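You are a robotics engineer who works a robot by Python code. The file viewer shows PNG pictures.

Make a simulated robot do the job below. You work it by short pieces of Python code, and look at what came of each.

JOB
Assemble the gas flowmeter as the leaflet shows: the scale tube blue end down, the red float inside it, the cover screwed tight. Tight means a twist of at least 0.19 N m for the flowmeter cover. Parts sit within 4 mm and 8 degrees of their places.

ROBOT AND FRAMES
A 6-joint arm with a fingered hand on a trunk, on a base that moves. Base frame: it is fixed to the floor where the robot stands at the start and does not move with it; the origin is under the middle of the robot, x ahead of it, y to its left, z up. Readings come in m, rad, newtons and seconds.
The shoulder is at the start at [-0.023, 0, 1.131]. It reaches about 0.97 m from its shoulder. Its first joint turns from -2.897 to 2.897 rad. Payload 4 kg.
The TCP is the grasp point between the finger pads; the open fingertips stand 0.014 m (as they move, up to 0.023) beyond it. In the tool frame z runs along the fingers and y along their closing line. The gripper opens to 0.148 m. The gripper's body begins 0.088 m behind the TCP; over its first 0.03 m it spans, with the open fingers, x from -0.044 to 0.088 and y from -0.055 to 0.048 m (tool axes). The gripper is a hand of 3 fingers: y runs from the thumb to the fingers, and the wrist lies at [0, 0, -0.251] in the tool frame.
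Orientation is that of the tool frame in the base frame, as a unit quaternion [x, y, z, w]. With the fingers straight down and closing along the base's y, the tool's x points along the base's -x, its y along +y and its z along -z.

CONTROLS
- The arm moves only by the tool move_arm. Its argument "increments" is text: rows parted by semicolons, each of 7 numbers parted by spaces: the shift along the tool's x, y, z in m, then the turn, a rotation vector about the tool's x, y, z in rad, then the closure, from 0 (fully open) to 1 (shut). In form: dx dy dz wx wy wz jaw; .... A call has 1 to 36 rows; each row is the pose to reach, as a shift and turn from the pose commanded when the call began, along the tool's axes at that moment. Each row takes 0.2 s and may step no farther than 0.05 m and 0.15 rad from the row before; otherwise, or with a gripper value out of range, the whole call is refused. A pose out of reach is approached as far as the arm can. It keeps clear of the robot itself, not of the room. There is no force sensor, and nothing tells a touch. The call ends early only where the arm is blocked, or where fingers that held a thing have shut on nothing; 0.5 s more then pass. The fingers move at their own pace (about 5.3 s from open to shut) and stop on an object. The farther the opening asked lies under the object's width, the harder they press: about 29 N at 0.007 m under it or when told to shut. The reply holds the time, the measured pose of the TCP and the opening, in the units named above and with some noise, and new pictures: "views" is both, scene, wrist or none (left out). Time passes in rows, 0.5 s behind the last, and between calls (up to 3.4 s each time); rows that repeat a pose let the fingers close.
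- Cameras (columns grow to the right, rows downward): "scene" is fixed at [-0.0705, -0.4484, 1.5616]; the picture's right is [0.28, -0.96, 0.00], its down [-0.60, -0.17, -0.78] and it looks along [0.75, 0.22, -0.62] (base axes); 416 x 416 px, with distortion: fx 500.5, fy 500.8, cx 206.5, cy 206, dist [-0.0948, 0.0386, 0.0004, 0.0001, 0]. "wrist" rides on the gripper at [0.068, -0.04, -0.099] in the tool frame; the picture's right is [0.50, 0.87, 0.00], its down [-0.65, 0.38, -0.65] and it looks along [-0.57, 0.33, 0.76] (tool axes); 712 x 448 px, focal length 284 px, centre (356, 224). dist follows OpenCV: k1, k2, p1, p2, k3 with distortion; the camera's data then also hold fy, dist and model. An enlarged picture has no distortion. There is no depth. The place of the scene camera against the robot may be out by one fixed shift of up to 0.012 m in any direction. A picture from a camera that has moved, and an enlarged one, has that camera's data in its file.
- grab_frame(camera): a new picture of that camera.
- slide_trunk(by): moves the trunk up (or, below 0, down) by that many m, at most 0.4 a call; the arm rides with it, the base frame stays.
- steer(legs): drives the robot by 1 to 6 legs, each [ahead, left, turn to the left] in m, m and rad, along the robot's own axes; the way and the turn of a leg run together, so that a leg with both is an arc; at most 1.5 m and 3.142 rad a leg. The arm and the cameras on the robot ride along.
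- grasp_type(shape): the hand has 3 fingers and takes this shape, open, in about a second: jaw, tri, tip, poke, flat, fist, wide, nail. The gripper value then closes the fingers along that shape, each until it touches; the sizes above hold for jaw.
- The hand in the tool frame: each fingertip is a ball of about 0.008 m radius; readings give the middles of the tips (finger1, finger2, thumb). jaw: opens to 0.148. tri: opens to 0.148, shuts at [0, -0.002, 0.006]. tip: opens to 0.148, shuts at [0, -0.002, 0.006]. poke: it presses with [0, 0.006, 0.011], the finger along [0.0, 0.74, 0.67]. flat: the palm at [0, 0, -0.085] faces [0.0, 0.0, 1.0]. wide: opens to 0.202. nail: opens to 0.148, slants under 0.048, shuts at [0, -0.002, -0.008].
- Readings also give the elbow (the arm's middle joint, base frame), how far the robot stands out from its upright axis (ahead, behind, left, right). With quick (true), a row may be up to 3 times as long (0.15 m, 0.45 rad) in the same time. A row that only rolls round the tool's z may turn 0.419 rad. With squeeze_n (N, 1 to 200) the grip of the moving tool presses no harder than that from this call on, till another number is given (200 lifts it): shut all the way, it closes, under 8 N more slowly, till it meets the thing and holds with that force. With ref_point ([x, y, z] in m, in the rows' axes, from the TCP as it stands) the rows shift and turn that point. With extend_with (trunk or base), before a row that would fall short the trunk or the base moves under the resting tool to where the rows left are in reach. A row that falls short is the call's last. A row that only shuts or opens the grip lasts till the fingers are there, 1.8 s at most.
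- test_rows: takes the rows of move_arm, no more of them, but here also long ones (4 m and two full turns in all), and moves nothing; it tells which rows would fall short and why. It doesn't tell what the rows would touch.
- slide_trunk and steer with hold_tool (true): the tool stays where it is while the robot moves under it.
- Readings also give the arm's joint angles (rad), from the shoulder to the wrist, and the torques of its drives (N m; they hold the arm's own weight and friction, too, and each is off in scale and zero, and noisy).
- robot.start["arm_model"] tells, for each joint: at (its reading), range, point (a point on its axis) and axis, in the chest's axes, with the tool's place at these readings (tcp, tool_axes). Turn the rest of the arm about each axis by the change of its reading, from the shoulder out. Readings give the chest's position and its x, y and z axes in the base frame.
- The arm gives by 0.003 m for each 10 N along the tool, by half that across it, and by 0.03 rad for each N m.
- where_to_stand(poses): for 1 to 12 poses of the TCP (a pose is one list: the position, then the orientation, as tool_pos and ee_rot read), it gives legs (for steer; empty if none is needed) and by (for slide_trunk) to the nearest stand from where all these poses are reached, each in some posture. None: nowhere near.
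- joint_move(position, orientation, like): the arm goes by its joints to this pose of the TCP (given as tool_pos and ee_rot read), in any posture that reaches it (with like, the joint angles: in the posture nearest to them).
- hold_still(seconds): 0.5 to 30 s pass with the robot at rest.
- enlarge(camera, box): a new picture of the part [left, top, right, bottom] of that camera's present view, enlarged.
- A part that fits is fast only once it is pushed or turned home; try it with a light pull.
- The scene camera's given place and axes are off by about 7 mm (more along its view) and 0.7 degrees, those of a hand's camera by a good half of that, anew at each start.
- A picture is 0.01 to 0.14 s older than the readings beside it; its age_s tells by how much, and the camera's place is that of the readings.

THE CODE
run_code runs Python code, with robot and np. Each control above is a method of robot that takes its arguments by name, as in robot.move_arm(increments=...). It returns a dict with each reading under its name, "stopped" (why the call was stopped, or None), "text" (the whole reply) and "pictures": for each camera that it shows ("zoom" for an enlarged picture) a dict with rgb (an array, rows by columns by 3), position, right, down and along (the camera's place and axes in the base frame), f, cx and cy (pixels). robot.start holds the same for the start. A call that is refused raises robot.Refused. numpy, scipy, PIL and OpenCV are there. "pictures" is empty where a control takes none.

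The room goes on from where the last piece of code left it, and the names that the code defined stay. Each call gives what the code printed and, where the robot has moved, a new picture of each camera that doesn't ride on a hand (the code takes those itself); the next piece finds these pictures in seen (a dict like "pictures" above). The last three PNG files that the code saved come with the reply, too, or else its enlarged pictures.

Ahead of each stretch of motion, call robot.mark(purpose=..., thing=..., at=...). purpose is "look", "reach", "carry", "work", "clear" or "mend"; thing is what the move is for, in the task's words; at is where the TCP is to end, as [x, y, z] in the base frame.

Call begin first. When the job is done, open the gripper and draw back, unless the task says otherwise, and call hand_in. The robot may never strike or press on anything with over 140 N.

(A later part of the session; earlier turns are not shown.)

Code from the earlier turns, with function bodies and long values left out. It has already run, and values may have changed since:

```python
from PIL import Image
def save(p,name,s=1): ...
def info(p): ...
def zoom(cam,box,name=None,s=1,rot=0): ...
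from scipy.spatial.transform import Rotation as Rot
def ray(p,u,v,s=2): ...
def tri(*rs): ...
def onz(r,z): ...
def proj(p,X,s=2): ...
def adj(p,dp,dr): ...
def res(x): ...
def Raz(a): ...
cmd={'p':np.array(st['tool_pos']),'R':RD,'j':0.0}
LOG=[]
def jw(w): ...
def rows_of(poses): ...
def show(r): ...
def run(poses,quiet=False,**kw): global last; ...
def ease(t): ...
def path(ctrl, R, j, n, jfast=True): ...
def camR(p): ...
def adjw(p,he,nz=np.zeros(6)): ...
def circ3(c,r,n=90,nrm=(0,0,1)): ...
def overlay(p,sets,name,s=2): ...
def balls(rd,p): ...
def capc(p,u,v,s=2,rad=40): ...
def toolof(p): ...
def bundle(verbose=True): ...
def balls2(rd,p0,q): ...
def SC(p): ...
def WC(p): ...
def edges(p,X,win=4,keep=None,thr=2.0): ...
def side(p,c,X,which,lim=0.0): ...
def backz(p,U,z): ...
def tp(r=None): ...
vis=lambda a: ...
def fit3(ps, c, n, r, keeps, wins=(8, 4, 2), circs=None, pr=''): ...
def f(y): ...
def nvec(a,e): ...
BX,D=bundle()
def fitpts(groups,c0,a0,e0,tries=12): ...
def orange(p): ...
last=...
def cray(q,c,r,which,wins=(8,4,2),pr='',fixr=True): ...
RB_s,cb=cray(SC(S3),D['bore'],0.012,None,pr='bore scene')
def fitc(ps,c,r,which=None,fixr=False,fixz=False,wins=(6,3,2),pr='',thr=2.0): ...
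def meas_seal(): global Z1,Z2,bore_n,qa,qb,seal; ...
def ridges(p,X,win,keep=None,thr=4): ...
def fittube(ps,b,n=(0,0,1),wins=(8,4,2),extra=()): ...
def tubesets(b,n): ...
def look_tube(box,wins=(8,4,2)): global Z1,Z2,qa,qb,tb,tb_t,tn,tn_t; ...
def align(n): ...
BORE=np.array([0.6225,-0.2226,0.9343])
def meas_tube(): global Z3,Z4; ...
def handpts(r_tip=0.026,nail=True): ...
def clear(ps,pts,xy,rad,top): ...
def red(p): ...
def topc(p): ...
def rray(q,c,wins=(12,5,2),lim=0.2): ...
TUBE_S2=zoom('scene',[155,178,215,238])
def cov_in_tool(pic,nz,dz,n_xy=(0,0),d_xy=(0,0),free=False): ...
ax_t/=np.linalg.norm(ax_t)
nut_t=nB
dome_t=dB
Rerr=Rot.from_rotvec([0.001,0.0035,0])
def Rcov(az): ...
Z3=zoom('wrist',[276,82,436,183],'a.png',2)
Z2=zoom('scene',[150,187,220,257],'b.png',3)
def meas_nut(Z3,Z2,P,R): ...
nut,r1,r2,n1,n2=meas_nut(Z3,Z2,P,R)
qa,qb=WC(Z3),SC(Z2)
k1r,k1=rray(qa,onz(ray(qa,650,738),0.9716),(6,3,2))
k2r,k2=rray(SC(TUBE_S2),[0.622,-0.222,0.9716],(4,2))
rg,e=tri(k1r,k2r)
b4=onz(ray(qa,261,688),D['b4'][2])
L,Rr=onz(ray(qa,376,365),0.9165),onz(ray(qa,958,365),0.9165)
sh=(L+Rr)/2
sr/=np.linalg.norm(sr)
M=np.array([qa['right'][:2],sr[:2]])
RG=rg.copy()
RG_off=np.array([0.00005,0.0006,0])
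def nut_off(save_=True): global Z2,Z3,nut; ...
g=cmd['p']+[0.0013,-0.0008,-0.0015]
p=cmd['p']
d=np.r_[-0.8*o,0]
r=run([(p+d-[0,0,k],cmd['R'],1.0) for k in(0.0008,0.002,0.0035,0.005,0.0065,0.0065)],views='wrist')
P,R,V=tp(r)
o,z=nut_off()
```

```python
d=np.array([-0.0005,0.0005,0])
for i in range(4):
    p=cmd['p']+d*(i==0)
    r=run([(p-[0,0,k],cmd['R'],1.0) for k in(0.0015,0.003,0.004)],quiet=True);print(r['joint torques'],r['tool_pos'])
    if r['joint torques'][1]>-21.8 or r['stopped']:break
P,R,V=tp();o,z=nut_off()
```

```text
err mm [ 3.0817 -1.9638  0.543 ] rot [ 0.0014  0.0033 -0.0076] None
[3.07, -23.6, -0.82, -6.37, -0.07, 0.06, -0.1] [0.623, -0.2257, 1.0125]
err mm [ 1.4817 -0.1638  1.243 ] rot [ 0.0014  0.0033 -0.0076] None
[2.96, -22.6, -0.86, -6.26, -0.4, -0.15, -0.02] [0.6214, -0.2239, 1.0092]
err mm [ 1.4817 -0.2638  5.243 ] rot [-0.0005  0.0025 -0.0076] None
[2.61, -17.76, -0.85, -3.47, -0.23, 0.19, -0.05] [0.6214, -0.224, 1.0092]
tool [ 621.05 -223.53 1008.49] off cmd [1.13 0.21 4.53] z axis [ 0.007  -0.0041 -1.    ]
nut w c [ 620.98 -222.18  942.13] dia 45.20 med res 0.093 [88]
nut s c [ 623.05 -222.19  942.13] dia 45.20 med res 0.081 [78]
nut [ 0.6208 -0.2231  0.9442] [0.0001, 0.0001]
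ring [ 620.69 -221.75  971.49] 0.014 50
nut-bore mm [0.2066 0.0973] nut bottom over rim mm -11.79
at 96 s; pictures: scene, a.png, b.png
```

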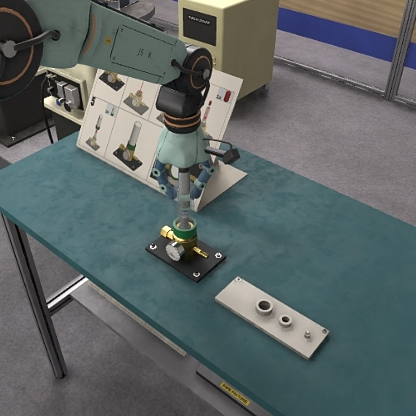

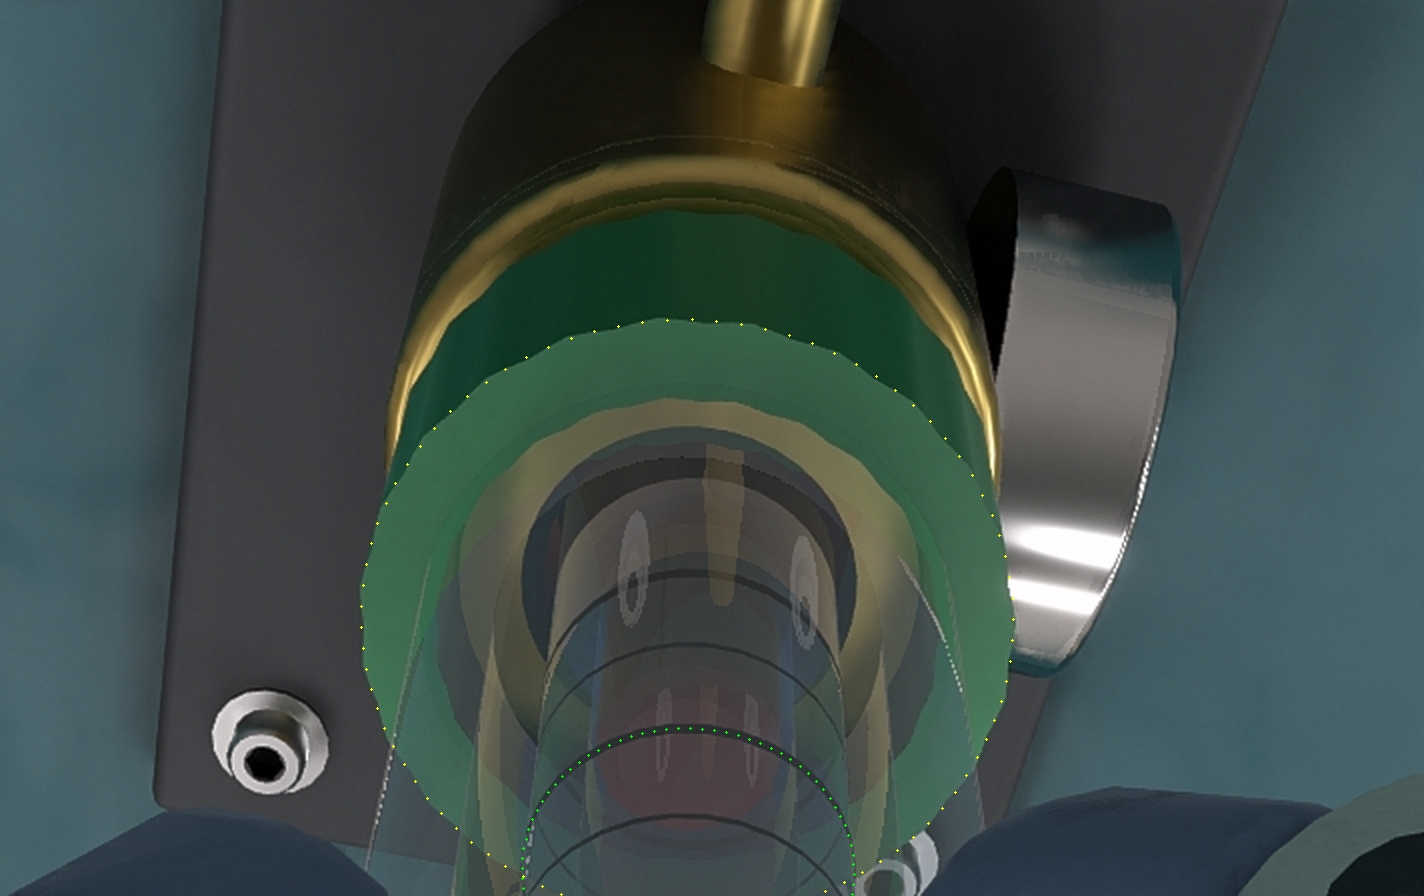

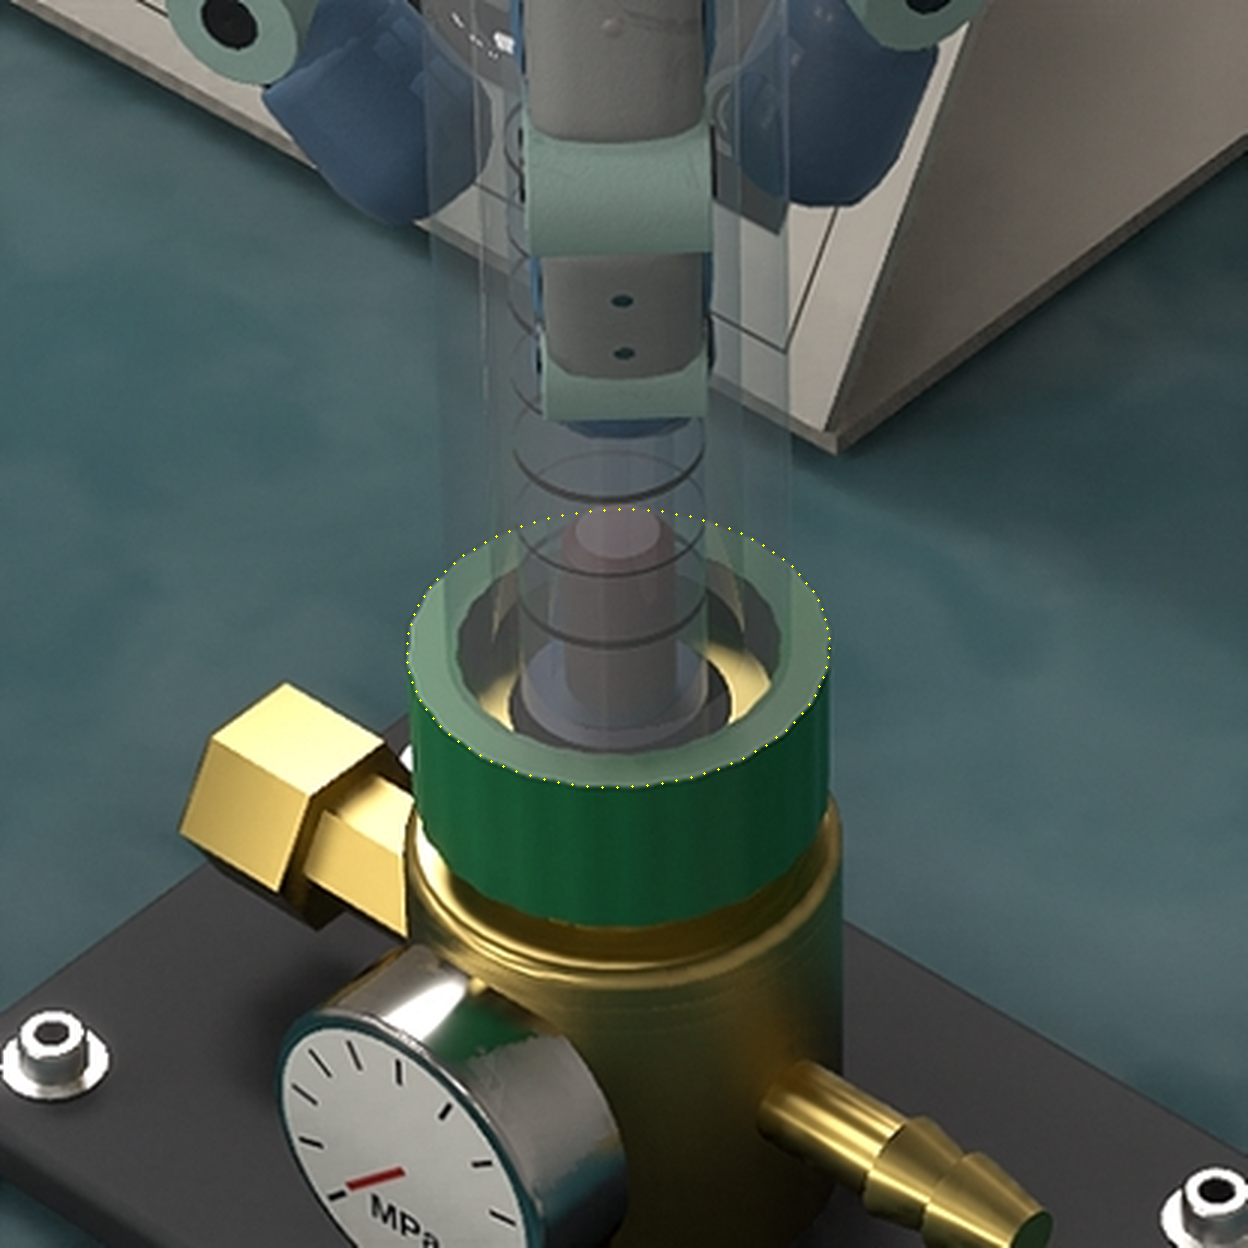

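```python
print(cmd['p'], cmd['R'].as_quat(), cmd['j'])
r=robot.grab_frame(camera='wrist')
print(r['text'])
```

```text
[ 0.6199 -0.2237  1.004 ] [-0.4147  0.9099 -0.0043  0.0043] 1.0
taken
at 96 s; pictures: none, as the robot has not moved
```

```python
print(last['text'])
P,R,V=tp()
Image.fromarray(np.asarray(V['rgb']).astype(np.uint8)).save('c.png')
o,z=nut_off()
print(Rerr.as_rotvec(), nut_t, dome_t, ax_t)
```

```text
clock: 96.3
tool_pos: [0.6214, -0.224, 1.0092]
ee_rot: [-0.411, 0.911, -0.004, 0.003]
grip_width: 0.033
shape: jaw
fingertips: [[0.0186, 0.0113, 0.0055], [-0.0209, 0.0118, 0.0052], [0.0001, -0.0218, 0.0046]]
joint angles: [0.333, 0.555, 0.0, 1.421, 0.049, 1.037, -2.773]
joint torques: [2.61, -17.76, -0.85, -3.47, -0.23, 0.19, -0.05]
elbow: [0.319, -0.1129, 1.3975]
joints allow a turn about the tool's z of: [5.76, -0.175]
trunk travel left (down, up): [-0.28, 0.037]
robot x, y, heading: [0.0883, -0.0346, 0.002]
stands out: [0.587, 0.274, 0.36, 0.291]
chest position: [0.0378, -0.0401, 1.1345]
chest axes: [[0.992, 0.0017, -0.1261], [-0.0017, 1.0, -0.0002], [0.1261, 0.0004, 0.992]]
tool [ 621.05 -223.53 1008.49] off cmd [1.13 0.21 4.53] z axis [ 0.007  -0.0041 -1.    ]
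nut w c [ 620.98 -222.18  942.13] dia 45.20 med res 0.089 [88]
nut s c [ 623.09 -222.16  942.13] dia 45.20 med res 0.090 [78]
nut [ 0.6208 -0.2231  0.9442] [0.0001, 0.0001]
ring [ 620.69 -221.75  971.49] 0.014 50
nut-bore mm [0.2045 0.1175] nut bottom over rim mm -11.76
[0.001  0.0035 0.    ] [-0.0009  0.0011  0.0664] [-0.0013  0.0003 -0.0201] [-0.0026 -0.008  -1.    ]
at 96 s; pictures: c.png, a.png, b.png
```

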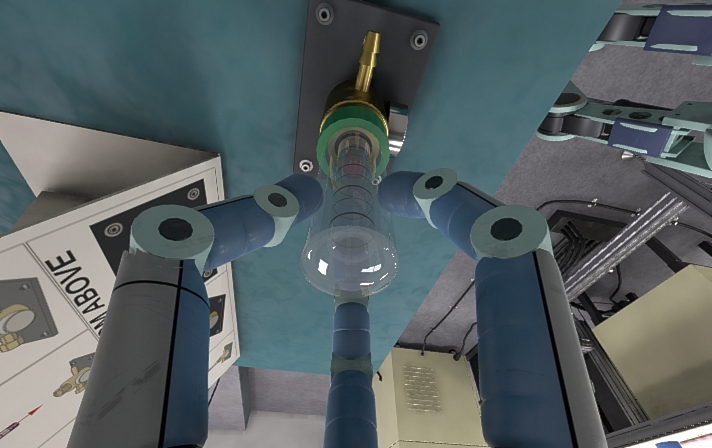

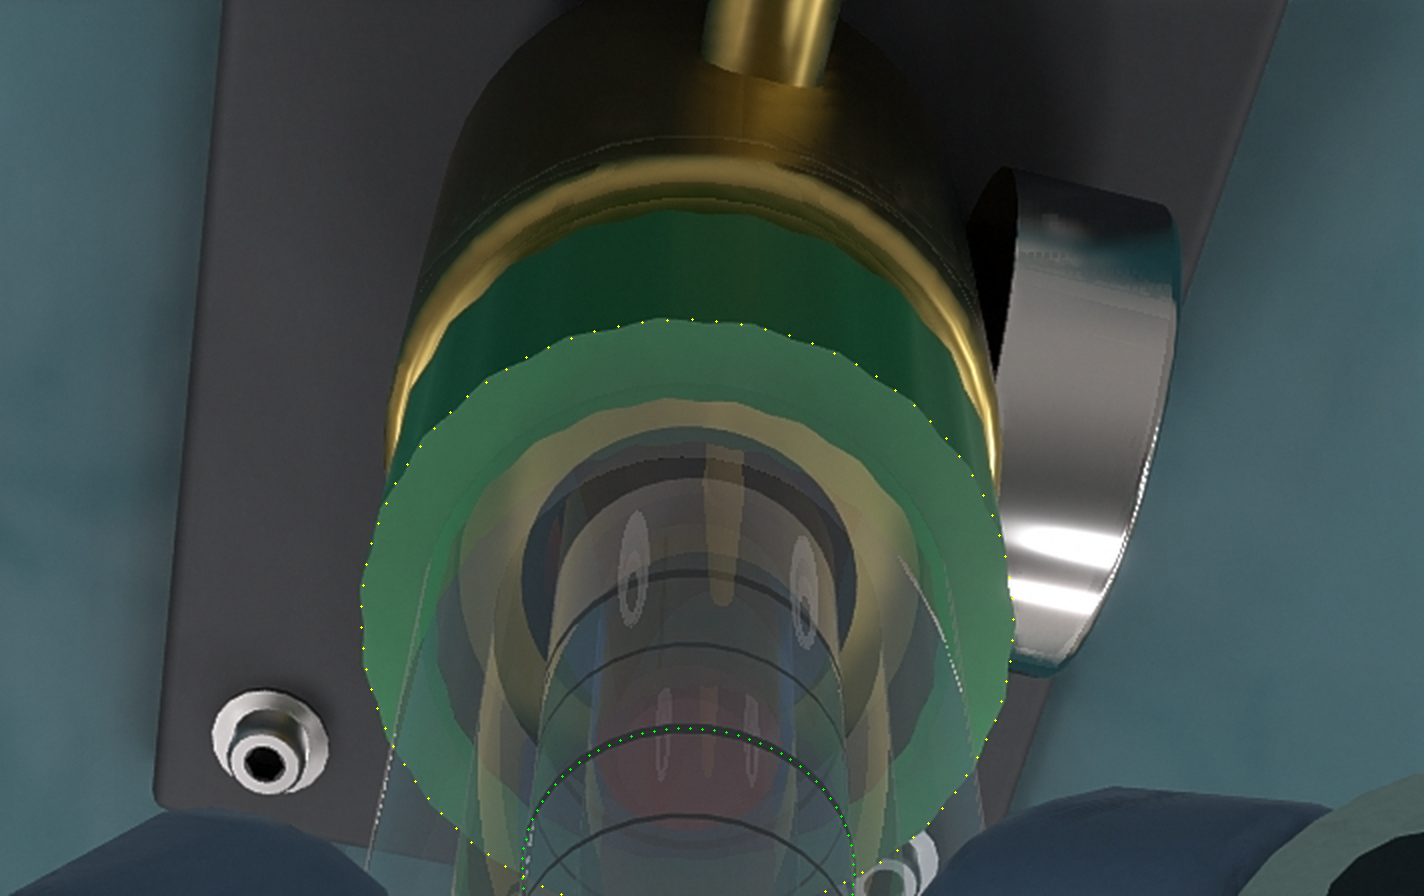

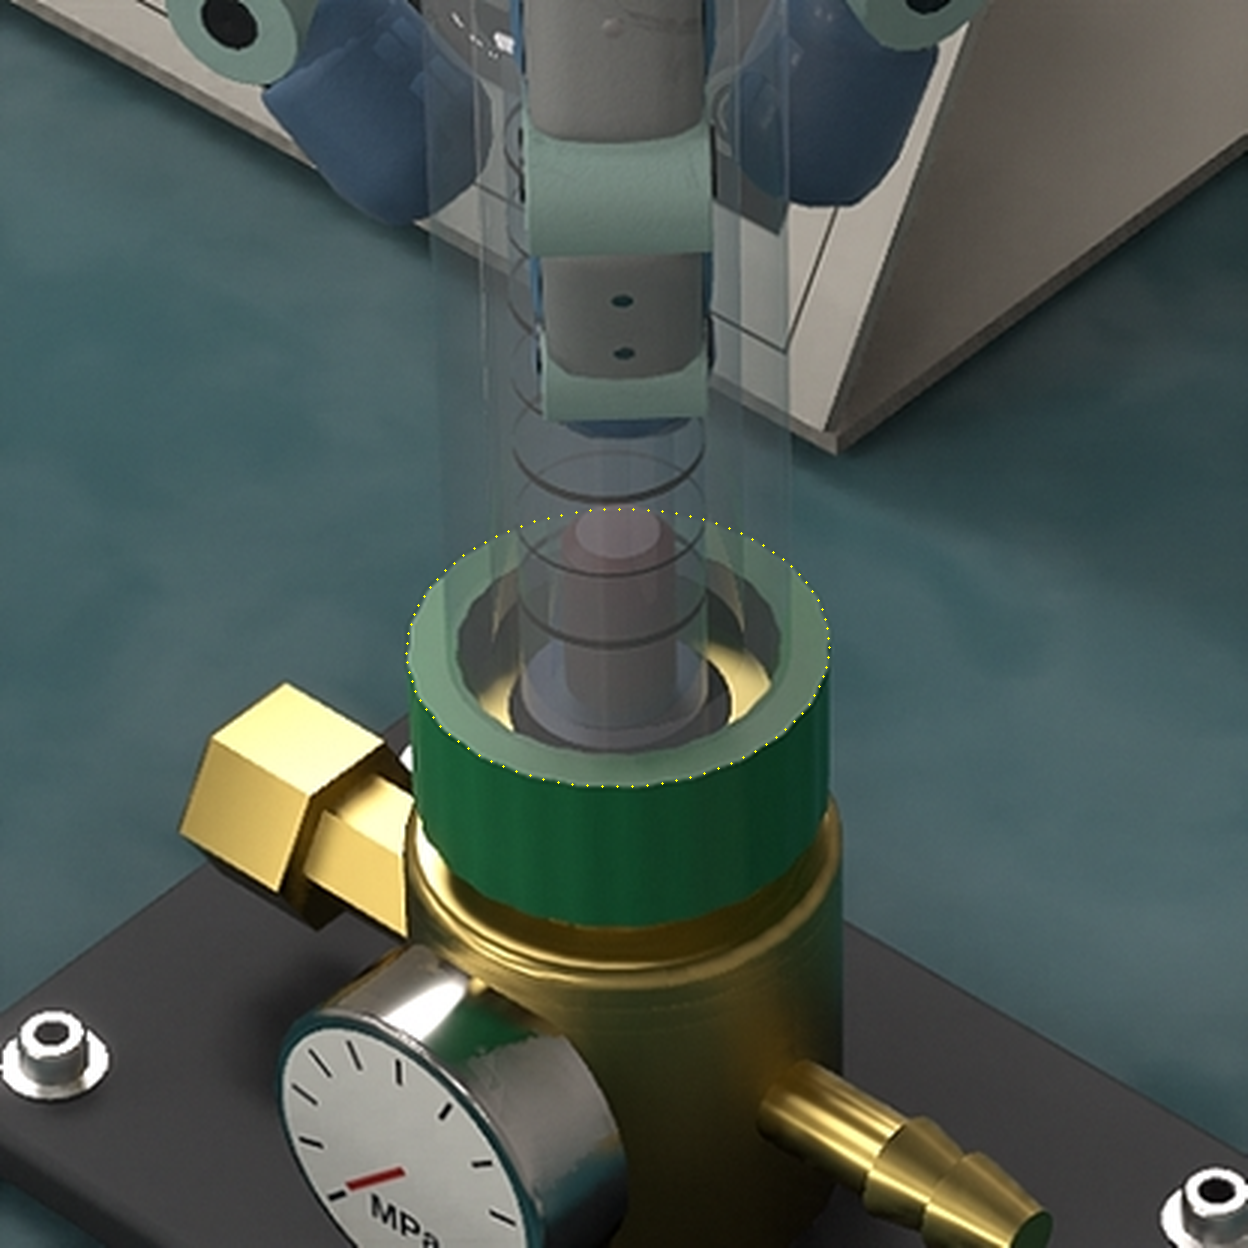

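```python
gp=np.array([-0.0012,0.0005,0.0])
C0=cmd['p']+cmd['R'].apply(gp)
print(C0,(Rcov(259)*cmd['R'].inv()).as_rotvec())
def screw(a0,a1,z0,z1,step=8.4,**kw):
    n=int(np.ceil(abs(a1-a0)/step));ps=[]
    for i in range(1,n+1):
        s=i/n;Rr=Rcov(a0+(a1-a0)*s);c=np.array([C0[0],C0[1],z0+(z1-z0)*s])
        ps.append((c-Rr.apply(gp),Rr,1.0))
    return run(ps,**kw)
robot.mark(purpose='work',thing='flowmeter cover',at=[0.621,-0.223,1.005])
Zs0,Zw0=Z2,Z3
r=screw(259,79,1.004,1.004,squeeze_n=15)
P,R,V=tp()
try:
    o,z=nut_off()
except Exception as e:
    print(e); zoom('scene',[150,187,220,257],'b.png',3); zoom('wrist',[276,82,436,183],'a.png')
```

```text
[ 0.6203 -0.2225  1.004 ] [ 0. -0. -0.]
stopped None
clock 101.0
tool_pos [0.6229, -0.222, 1.0083]
ee_rot [0.909, 0.416, 0.001, -0.002]
grip_width 0.0333
fingertips [[0.0211, 0.0109, 0.0053], [-0.0209, 0.0118, 0.0052], [0.0001, -0.0218, 0.0046]]
joint angles [0.33, 0.562, 0.0, 1.41, 0.051, 1.052, 0.361]
joint torques [2.58, -19.16, -0.83, -3.44, -0.22, 0.15, -0.03]
chest position [0.0379, -0.0401, 1.1344]
robot x, y, heading [0.0883, -0.0346, 0.002]
err mm [ 2.1618 -0.7311  4.2989] rot [ 0.0022 -0.0045  0.0032] None
tool [ 621.95 -222.73 1008.24] off cmd [ 1.21 -1.46  4.24] z axis [ 0.0005  0.0032 -1.    ]
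nut w c [ 621.94 -223.94  941.88] dia 45.20 med res 0.083 [72]
nut s c [ 622.56 -222.36  941.88] dia 45.20 med res 0.094 [78]
nut [ 0.6218 -0.223   0.9429] [0.0004, 0.0004]
ring [ 621.41 -223.74  971.49] 0.022 51
nut-bore mm [0.4265 0.1718] nut bottom over rim mm -12.70
at 101 s; pictures: scene, a.png, b.png
```

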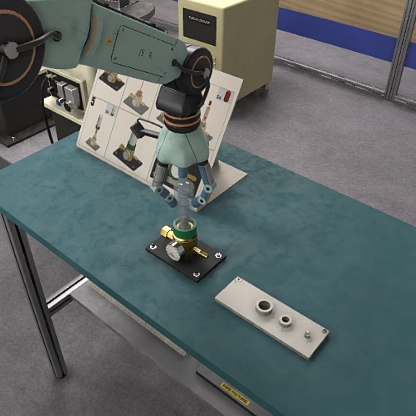

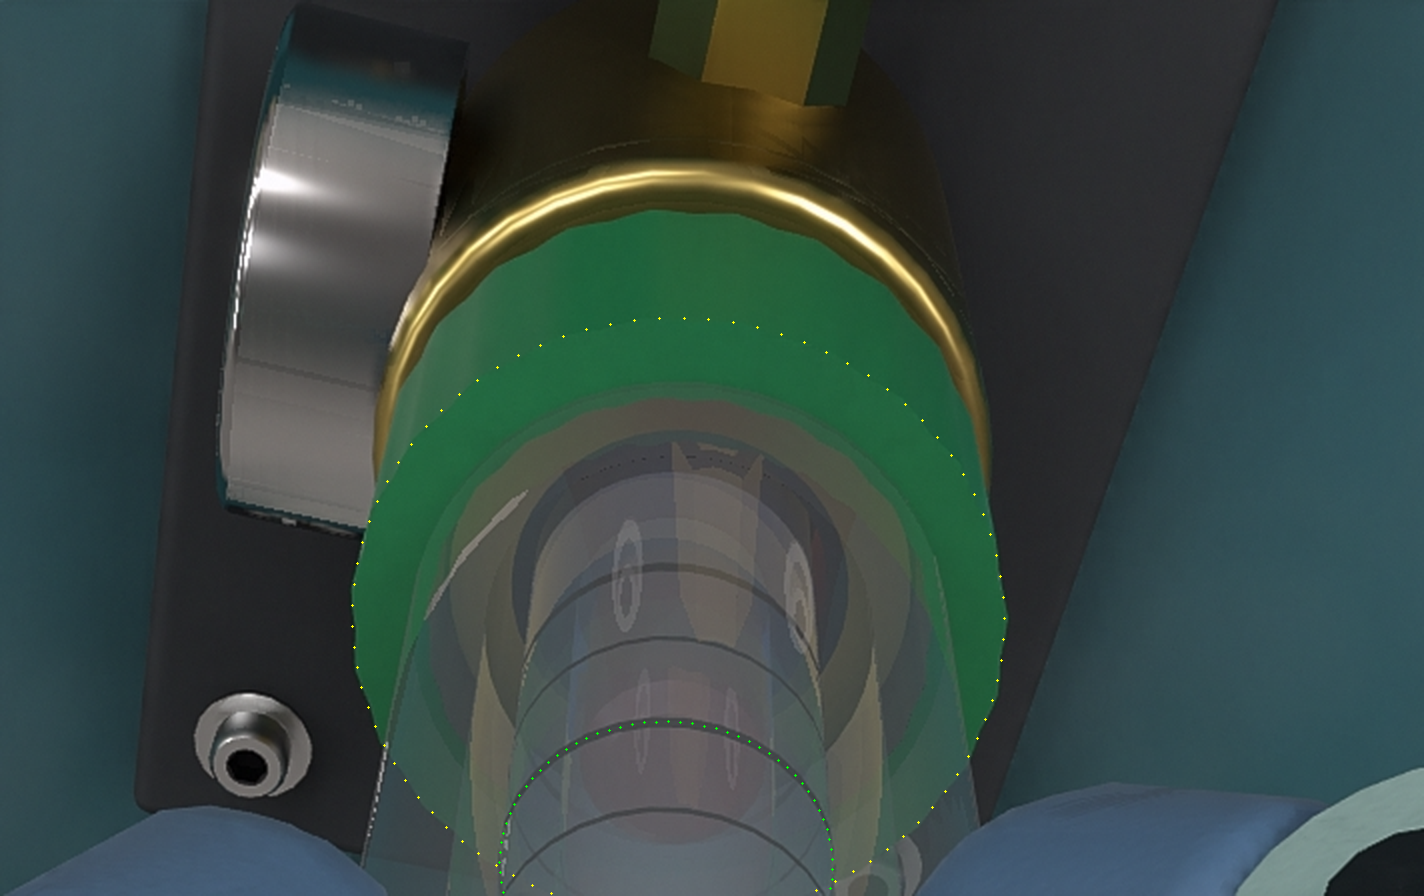

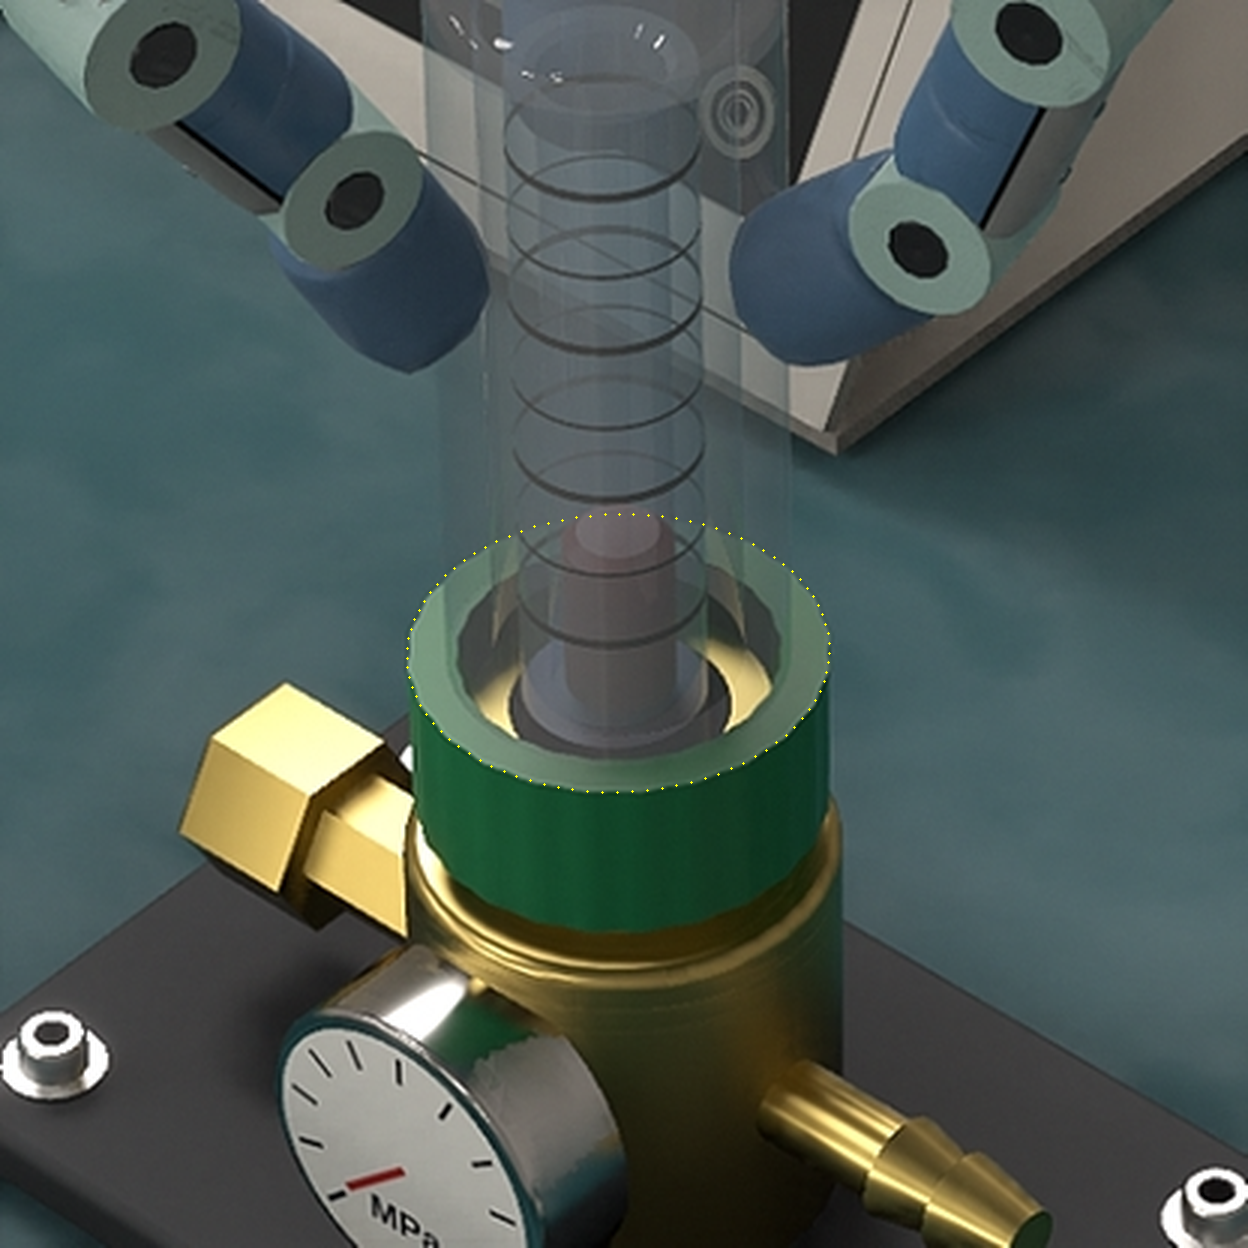

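```python
az=79
for a1 in (4,-66):
    r=screw(az,a1,1.004,1.004);az=a1
    if abs(r['joint torques'][6]+0.05)>0.12 or r['stopped']: break
print(az,r['joints allow a turn about the tool\'s z of'])
P,R,V=tp()
try:
    o,z=nut_off()
except Exception as e:
    print(e); zoom('scene',[150,187,220,257],'b.png',3); zoom('wrist',[276,82,436,183],'a.png')
```

```text
stopped None
clock 103.4
tool_pos [0.6237, -0.223, 1.0081]
ee_rot [0.974, -0.226, 0.001, -0.004]
grip_width 0.0332
fingertips [[0.0192, 0.0109, 0.0057], [-0.0209, 0.0118, 0.0052], [0.0, -0.023, 0.0052]]
joint angles [0.335, 0.564, 0.0, 1.408, 0.058, 1.049, 1.667]
joint torques [3.27, -19.06, -0.82, -3.25, -0.16, 0.24, -0.05]
chest position [0.0379, -0.0401, 1.1344]
robot x, y, heading [0.0883, -0.0346, 0.002]
err mm [ 2.074  -0.4208  4.0945] rot [-0.      0.0009 -0.0022] None
stopped None
clock 105.5
tool_pos [0.623, -0.2239, 1.0079]
ee_rot [-0.67, 0.742, -0.005, 0.004]
grip_width 0.0326
fingertips [[0.0192, 0.0109, 0.0057], [-0.0205, 0.0111, 0.0053], [0.0, -0.023, 0.0052]]
joint angles [0.333, 0.555, 0.0, 1.422, 0.051, 1.033, 2.89]
joint torques [2.65, -21.28, -0.97, -5.31, 0.09, -0.43, -0.03]
chest position [0.0377, -0.0403, 1.1344]
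robot x, y, heading [0.0882, -0.0346, 0.002]
err mm [ 2.2999 -0.1518  3.8966] rot [-0.0029 -0.0009  0.0028] None
-66 [0.0, -5.76]
tool [ 621.76 -224.84 1007.4 ] off cmd [ 1.06 -1.09  3.4 ] z axis [ 0.0121 -0.003  -0.9999]
nut w c [ 621.45 -223.64  941.04] dia 45.20 med res 0.094 [88]
nut s c [ 622.84 -222.29  941.04] dia 45.20 med res 0.083 [78]
nut [ 0.6216 -0.2233  0.9419] [0.0007, 0.0007]
ring [ 621.01 -223.12  971.49] 0.02 51
nut-bore mm [0.2718 0.0967] nut bottom over rim mm -13.15
at 105 s; pictures: scene, a.png, b.png
```

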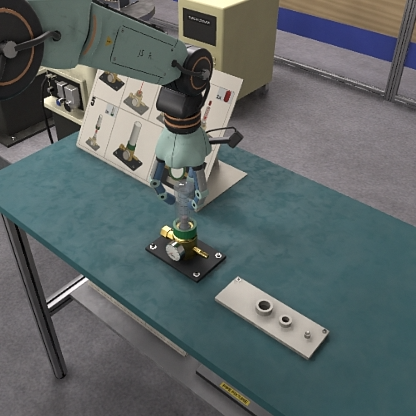

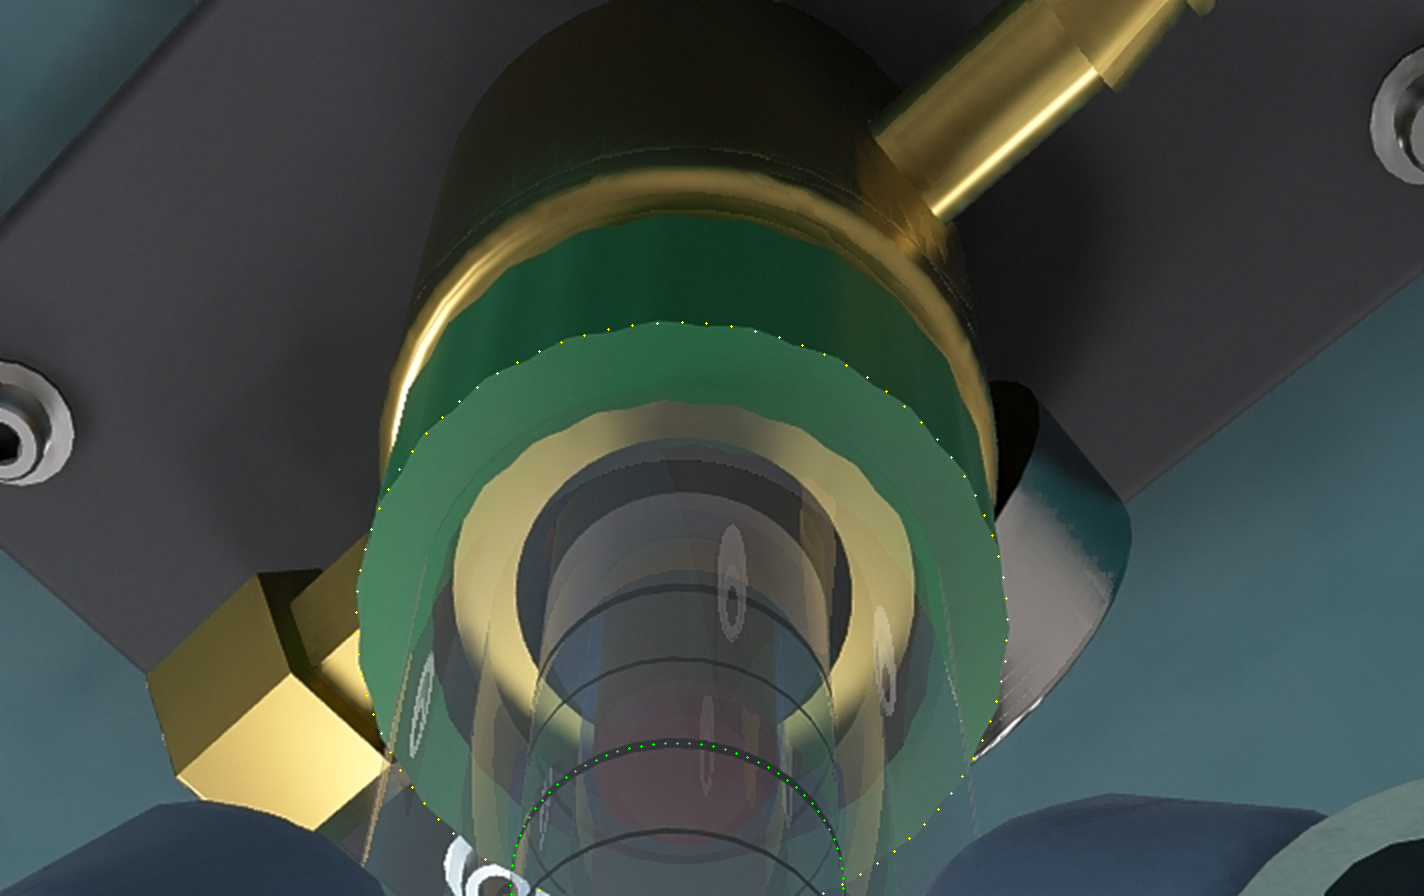

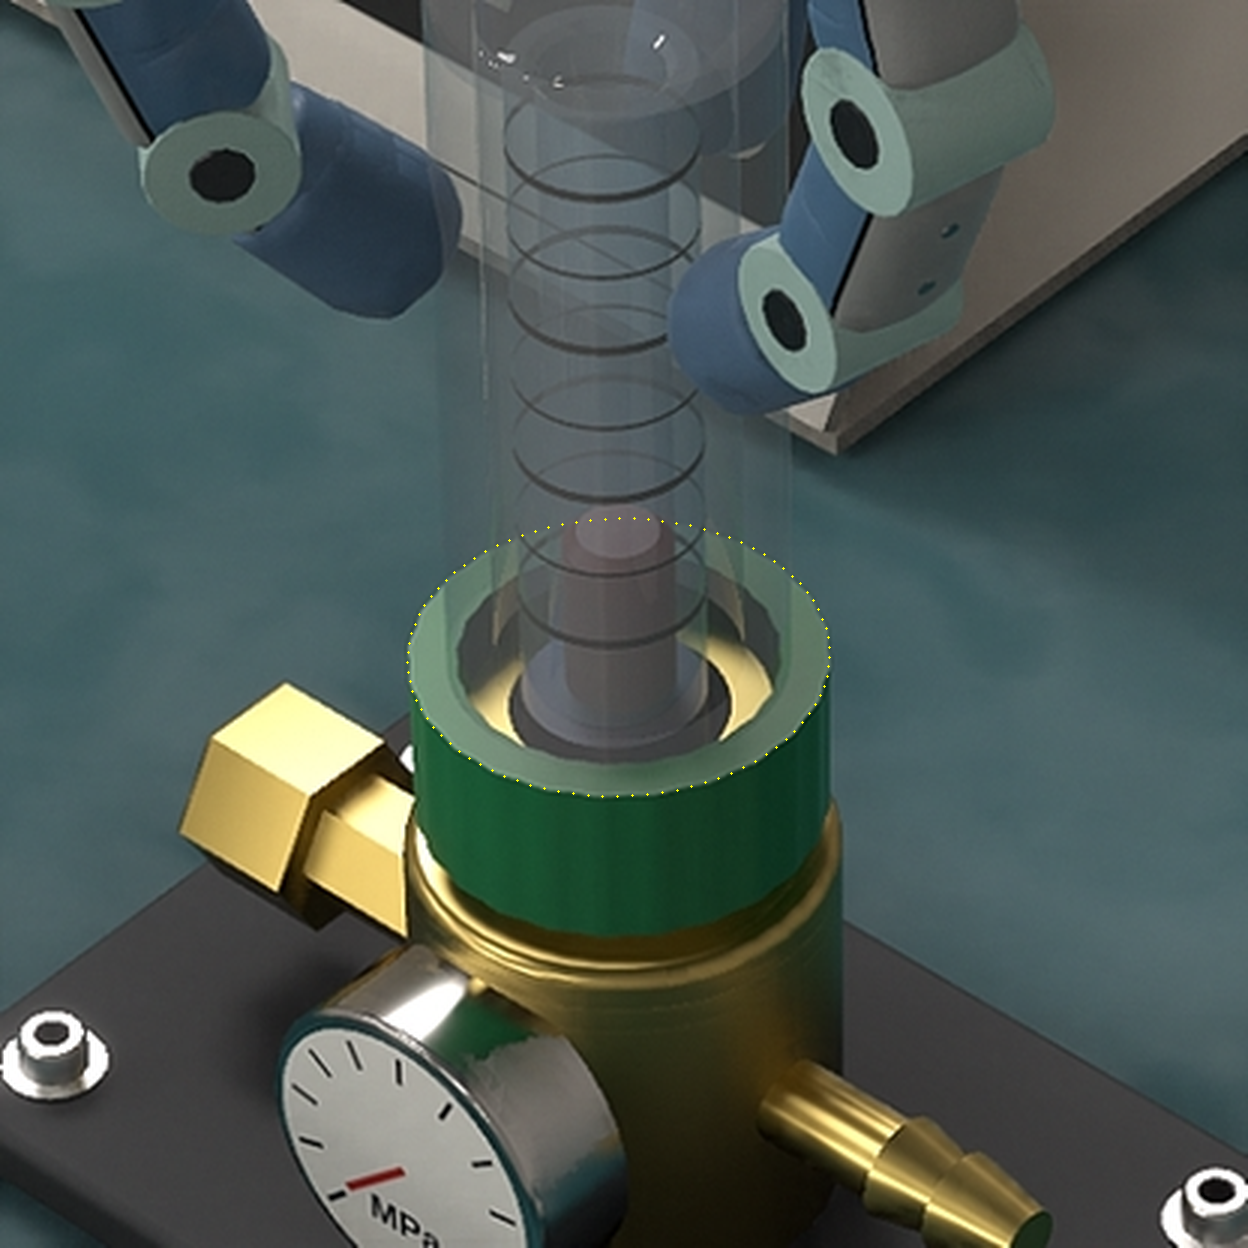

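```python
def Rv(a): return Rerr.inv()*Raz(a)
C1=np.array([0.6208,-0.2226,1.0068])
robot.mark(purpose='reach',thing='flowmeter cover',at=[0.622,-0.223,1.007])
jo=jw(0.048)
r=run([(C1,Rv(-65),jo),(C1,Rv(-65),jo)])
n=14
ps=[(C1,Rv(-65+(255+65)*i/n),jo) for i in range(1,n+1)]
print(r['grip_width'])
if r['grip_width']>0.043:
    # rows as a growing roll about the tool's z
    rows='; '.join('0 0 0 0 0 %.5f %.4f'%(-np.radians(320)*i/n,jo) for i in range(1,n+1))+'; 0 0 0 0 0 %.5f 1.0'%(-np.radians(320))
    print(robot.test_rows(increments=rows)['text'])
```

```text
stopped None
clock 106.3
tool_pos [0.6232, -0.2242, 1.0073]
ee_rot [-0.673, 0.74, -0.002, 0.0]
grip_width 0.0459
fingertips [[0.0251, 0.0151, 0.0058], [-0.0266, 0.0148, 0.0053], [-0.0001, -0.0303, 0.0048]]
joint angles [0.33, 0.56, 0.0, 1.412, 0.045, 1.045, 2.889]
joint torques [2.63, -23.16, -0.92, -6.05, -0.09, -0.01, -0.07]
chest position [0.0377, -0.0411, 1.1342]
robot x, y, heading [0.0883, -0.0346, 0.002]
err mm [ 2.4 -1.6  0.5] rot [-0.0019  0.0008 -0.0075] None
0.0459
every row is in reach
fingertips at the last pose, as now bent (base frame): [[0.594, -0.23, 1.002], [0.631, -0.193, 1.002], [0.643, -0.244, 1.003]]
at 106 s; pictures: scene
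```

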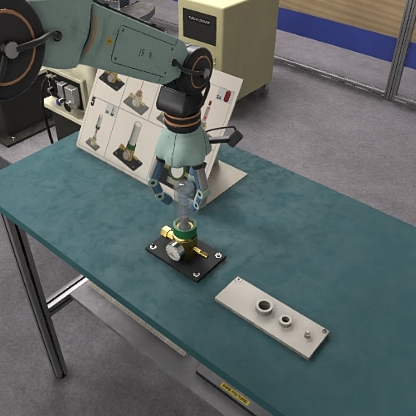

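```python
def roll(deg,n,j,extra=None,**kw):
    """pure roll about the tool's z; +deg = clockwise from above"""
    global last
    rows=['0 0 0 0 0 %.5f %.4f'%(np.radians(deg)*i/n,j) for i in range(1,n+1)]
    jj=j
    for jj in (extra or []): rows.append('0 0 0 0 0 %.5f %.4f'%(np.radians(deg),jj))
    r=robot.move_arm(increments='; '.join(rows),**kw)
    cmd['R']=cmd['R']*Rot.from_rotvec([0,0,np.radians(deg)]);cmd['j']=jj;last=r;LOG.append((dict(cmd),r))
    print('t',r['clock'],'pos',r['tool_pos'],'w',r['grip_width'],'J7',r['joint angles'][6],'tq',r['joint torques'],'rot',(Rot.from_quat(r['ee_rot'])*cmd['R'].inv()).as_rotvec(),r['stopped'])
    return r
P,R,V=tp()
r=roll(-320,14,jo)
P,R,V=tp()
o,z=nut_off()
print('nut in tool',R.T@(nut-P)); show(r)
```

```text
tool [ 623.68 -224.45 1008.3 ] off cmd [ 2.88 -1.85  1.5 ] z axis [ 0.0029 -0.0056 -1.    ]
t 109.6 pos [0.6222, -0.2231, 1.0082] w 0.0498 J7 -2.719 tq [2.73, -23.85, -0.85, -5.69, -0.12, 0.01, -0.05] rot [ 0.007  -0.0005  0.005 ] None
tool [ 622.53 -223.08 1007.44] off cmd [ 1.73 -0.48  0.64] z axis [ 0.0045  0.0033 -1.    ]
nut w c [ 622.41 -222.65  941.1 ] dia 45.20 med res 0.103 [89]
nut s c [ 622.76 -222.31  941.1 ] dia 45.20 med res 0.075 [78]
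nut [ 0.6224 -0.2226  0.9413] [0.0002, 0.0002]
ring [ 622.04 -222.15  971.49] 0.017 52
nut-bore mm [0.446  0.1574] nut bottom over rim mm -13.32
nut in tool [0.0001 0.0005 0.0661]
stopped None
clock 109.6
tool_pos [0.6222, -0.2231, 1.0082]
ee_rot [-0.385, 0.923, 0.002, 0.003]
grip_width 0.0498
fingertips [[0.0278, 0.0159, 0.0057], [-0.0283, 0.0157, 0.0056], [-0.0006, -0.0324, 0.0044]]
joint angles [0.335, 0.559, 0.0, 1.414, 0.056, 1.047, -2.719]
joint torques [2.73, -23.85, -0.85, -5.69, -0.12, 0.01, -0.05]
chest position [0.0375, -0.0411, 1.1342]
robot x, y, heading [0.0883, -0.0346, 0.002]
at 110 s; pictures: scene, a.png, b.png
```

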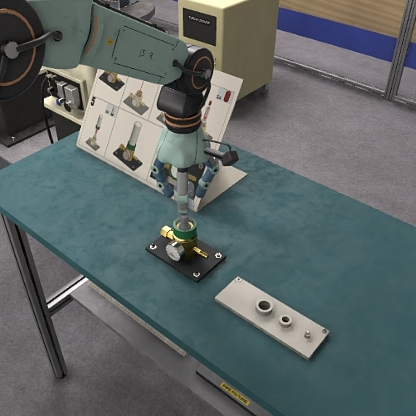

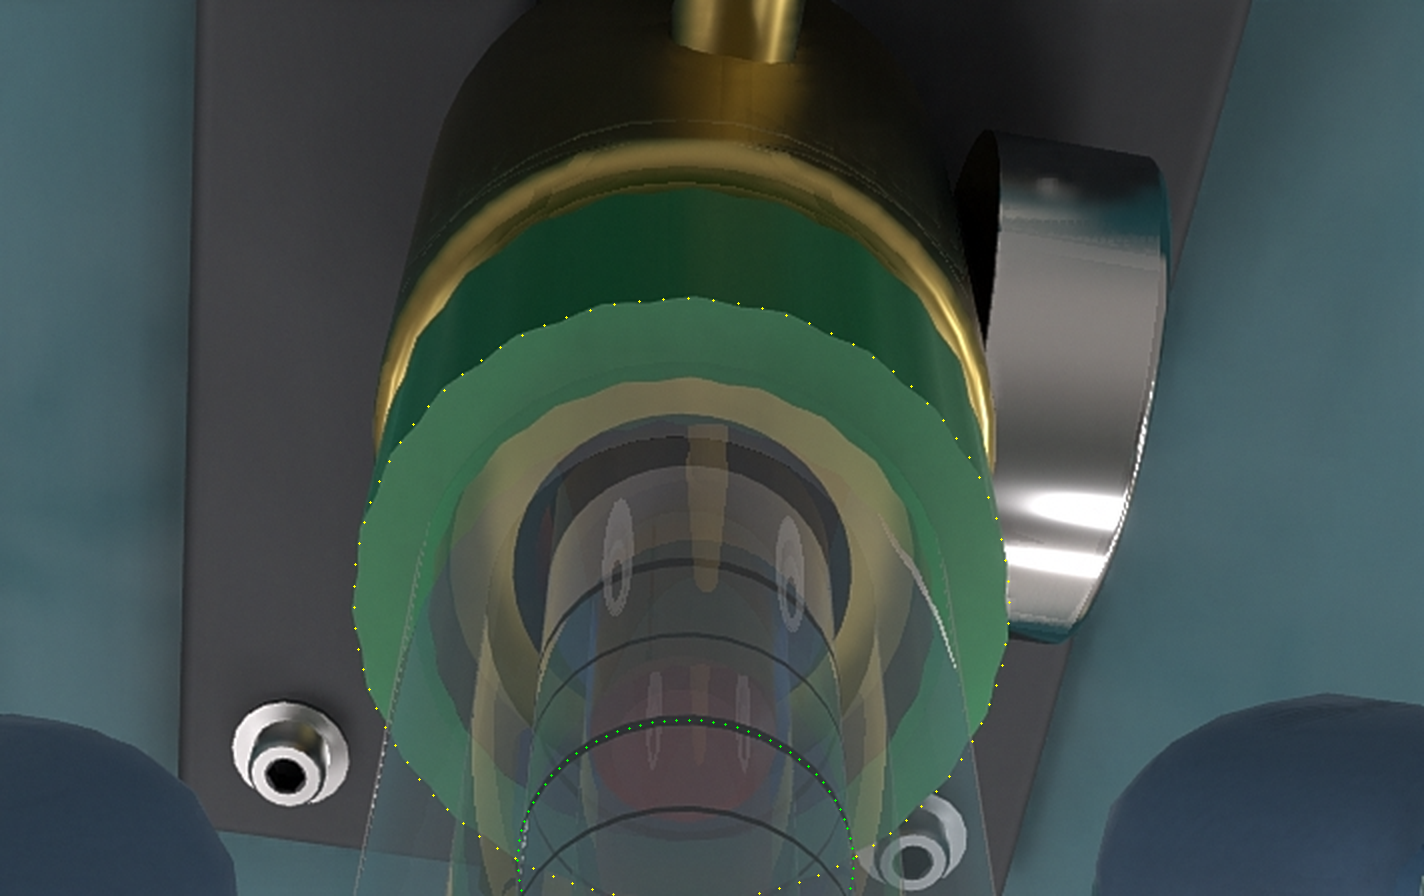

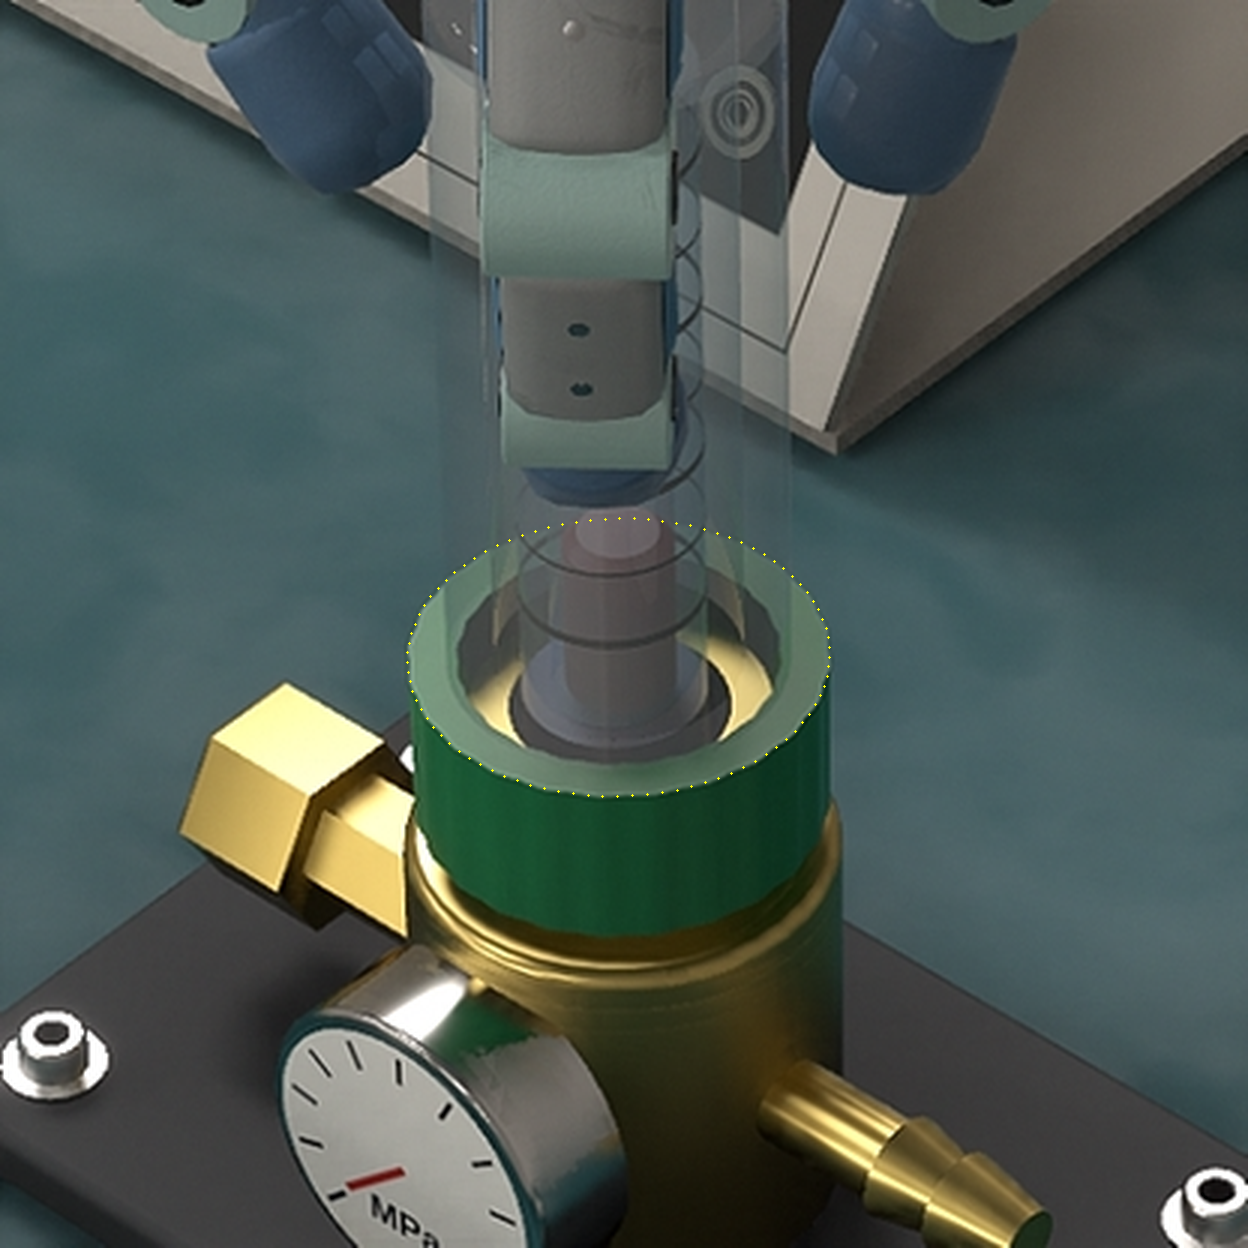

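```python
robot.mark(purpose='work',thing='flowmeter cover',at=[0.622,-0.223,1.007])
r=run([(C1,cmd['R'],1.0)],quiet=True,squeeze_n=15);print(r['grip_width'],r['fingertips'],r['joint torques'])
K=[(0,zoom('wrist',[276,82,436,183]),zoom('scene',[150,187,220,257]))]
tot=0
for k in range(5):
    r=roll(63,4,1.0);tot+=63
    K.append((tot,zoom('wrist',[276,82,436,183]),zoom('scene',[150,187,220,257])))
    if abs(r['joint torques'][6]+0.05)>0.09 or r['stopped']: break
print(tot)
P,R,V=tp()
try:
    o,z=nut_off()
except Exception as e:
    print(e); zoom('scene',[150,187,220,257],'b.png',3); zoom('wrist',[276,82,436,183],'a.png')
```

```text
err mm [ 1.4 -0.5  0.9] rot [0.0088 0.0003 0.0005] None
0.0344 [[0.0195, 0.0112, 0.0044], [-0.0215, 0.0123, 0.0043], [0.0002, -0.0234, 0.0054]] [2.86, -24.4, -0.95, -6.4, -0.06, -0.1, -0.05]
t 112.5 pos [0.6212, -0.2224, 1.0076] w 0.0343 J7 -1.607 tq [3.16, -25.4, -0.86, -6.92, -0.48, -0.2, -0.01] rot [0.0007 0.0015 0.001 ] None
t 114.4 pos [0.6216, -0.2222, 1.0076] w 0.0342 J7 -0.506 tq [2.83, -26.99, -0.95, -7.71, -0.11, -0.11, -0.04] rot [0.001  0.0035 0.0015] None
t 115.7 pos [0.6217, -0.2224, 1.0074] w 0.0338 J7 0.593 tq [2.89, -26.73, -0.85, -7.31, -0.19, 0.2, 0.0] rot [-0.0003  0.001  -0.0019] None
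t 117.1 pos [0.6213, -0.2226, 1.0073] w 0.0336 J7 1.695 tq [1.48, -26.26, -0.85, -7.32, 0.14, 0.69, -0.04] rot [ 0.0015  0.0054 -0.0032] None
t 118.9 pos [0.6212, -0.2223, 1.0073] w 0.0337 J7 2.789 tq [1.24, -29.09, -0.93, -8.46, 0.29, 0.09, 0.02] rot [0.0052 0.0049 0.    ] None
315
tool [ 621.49 -223.19 1005.3 ] off cmd [ 0.69 -0.59 -1.5 ] z axis [-0.0026  0.0029 -1.    ]
nut w c [ 621.24 -223.36  938.95] dia 45.20 med res 0.091 [87]
nut s c [ 623.65 -221.99  938.95] dia 45.20 med res 0.079 [78]
nut [ 0.6216 -0.2233  0.9405] [0.0007, 0.0007]
ring [ 621.11 -223.29  971.49] 0.026 52
nut-bore mm [0.5402 0.2119] nut bottom over rim mm -14.73
at 119 s; pictures: scene, a.png, b.png
```

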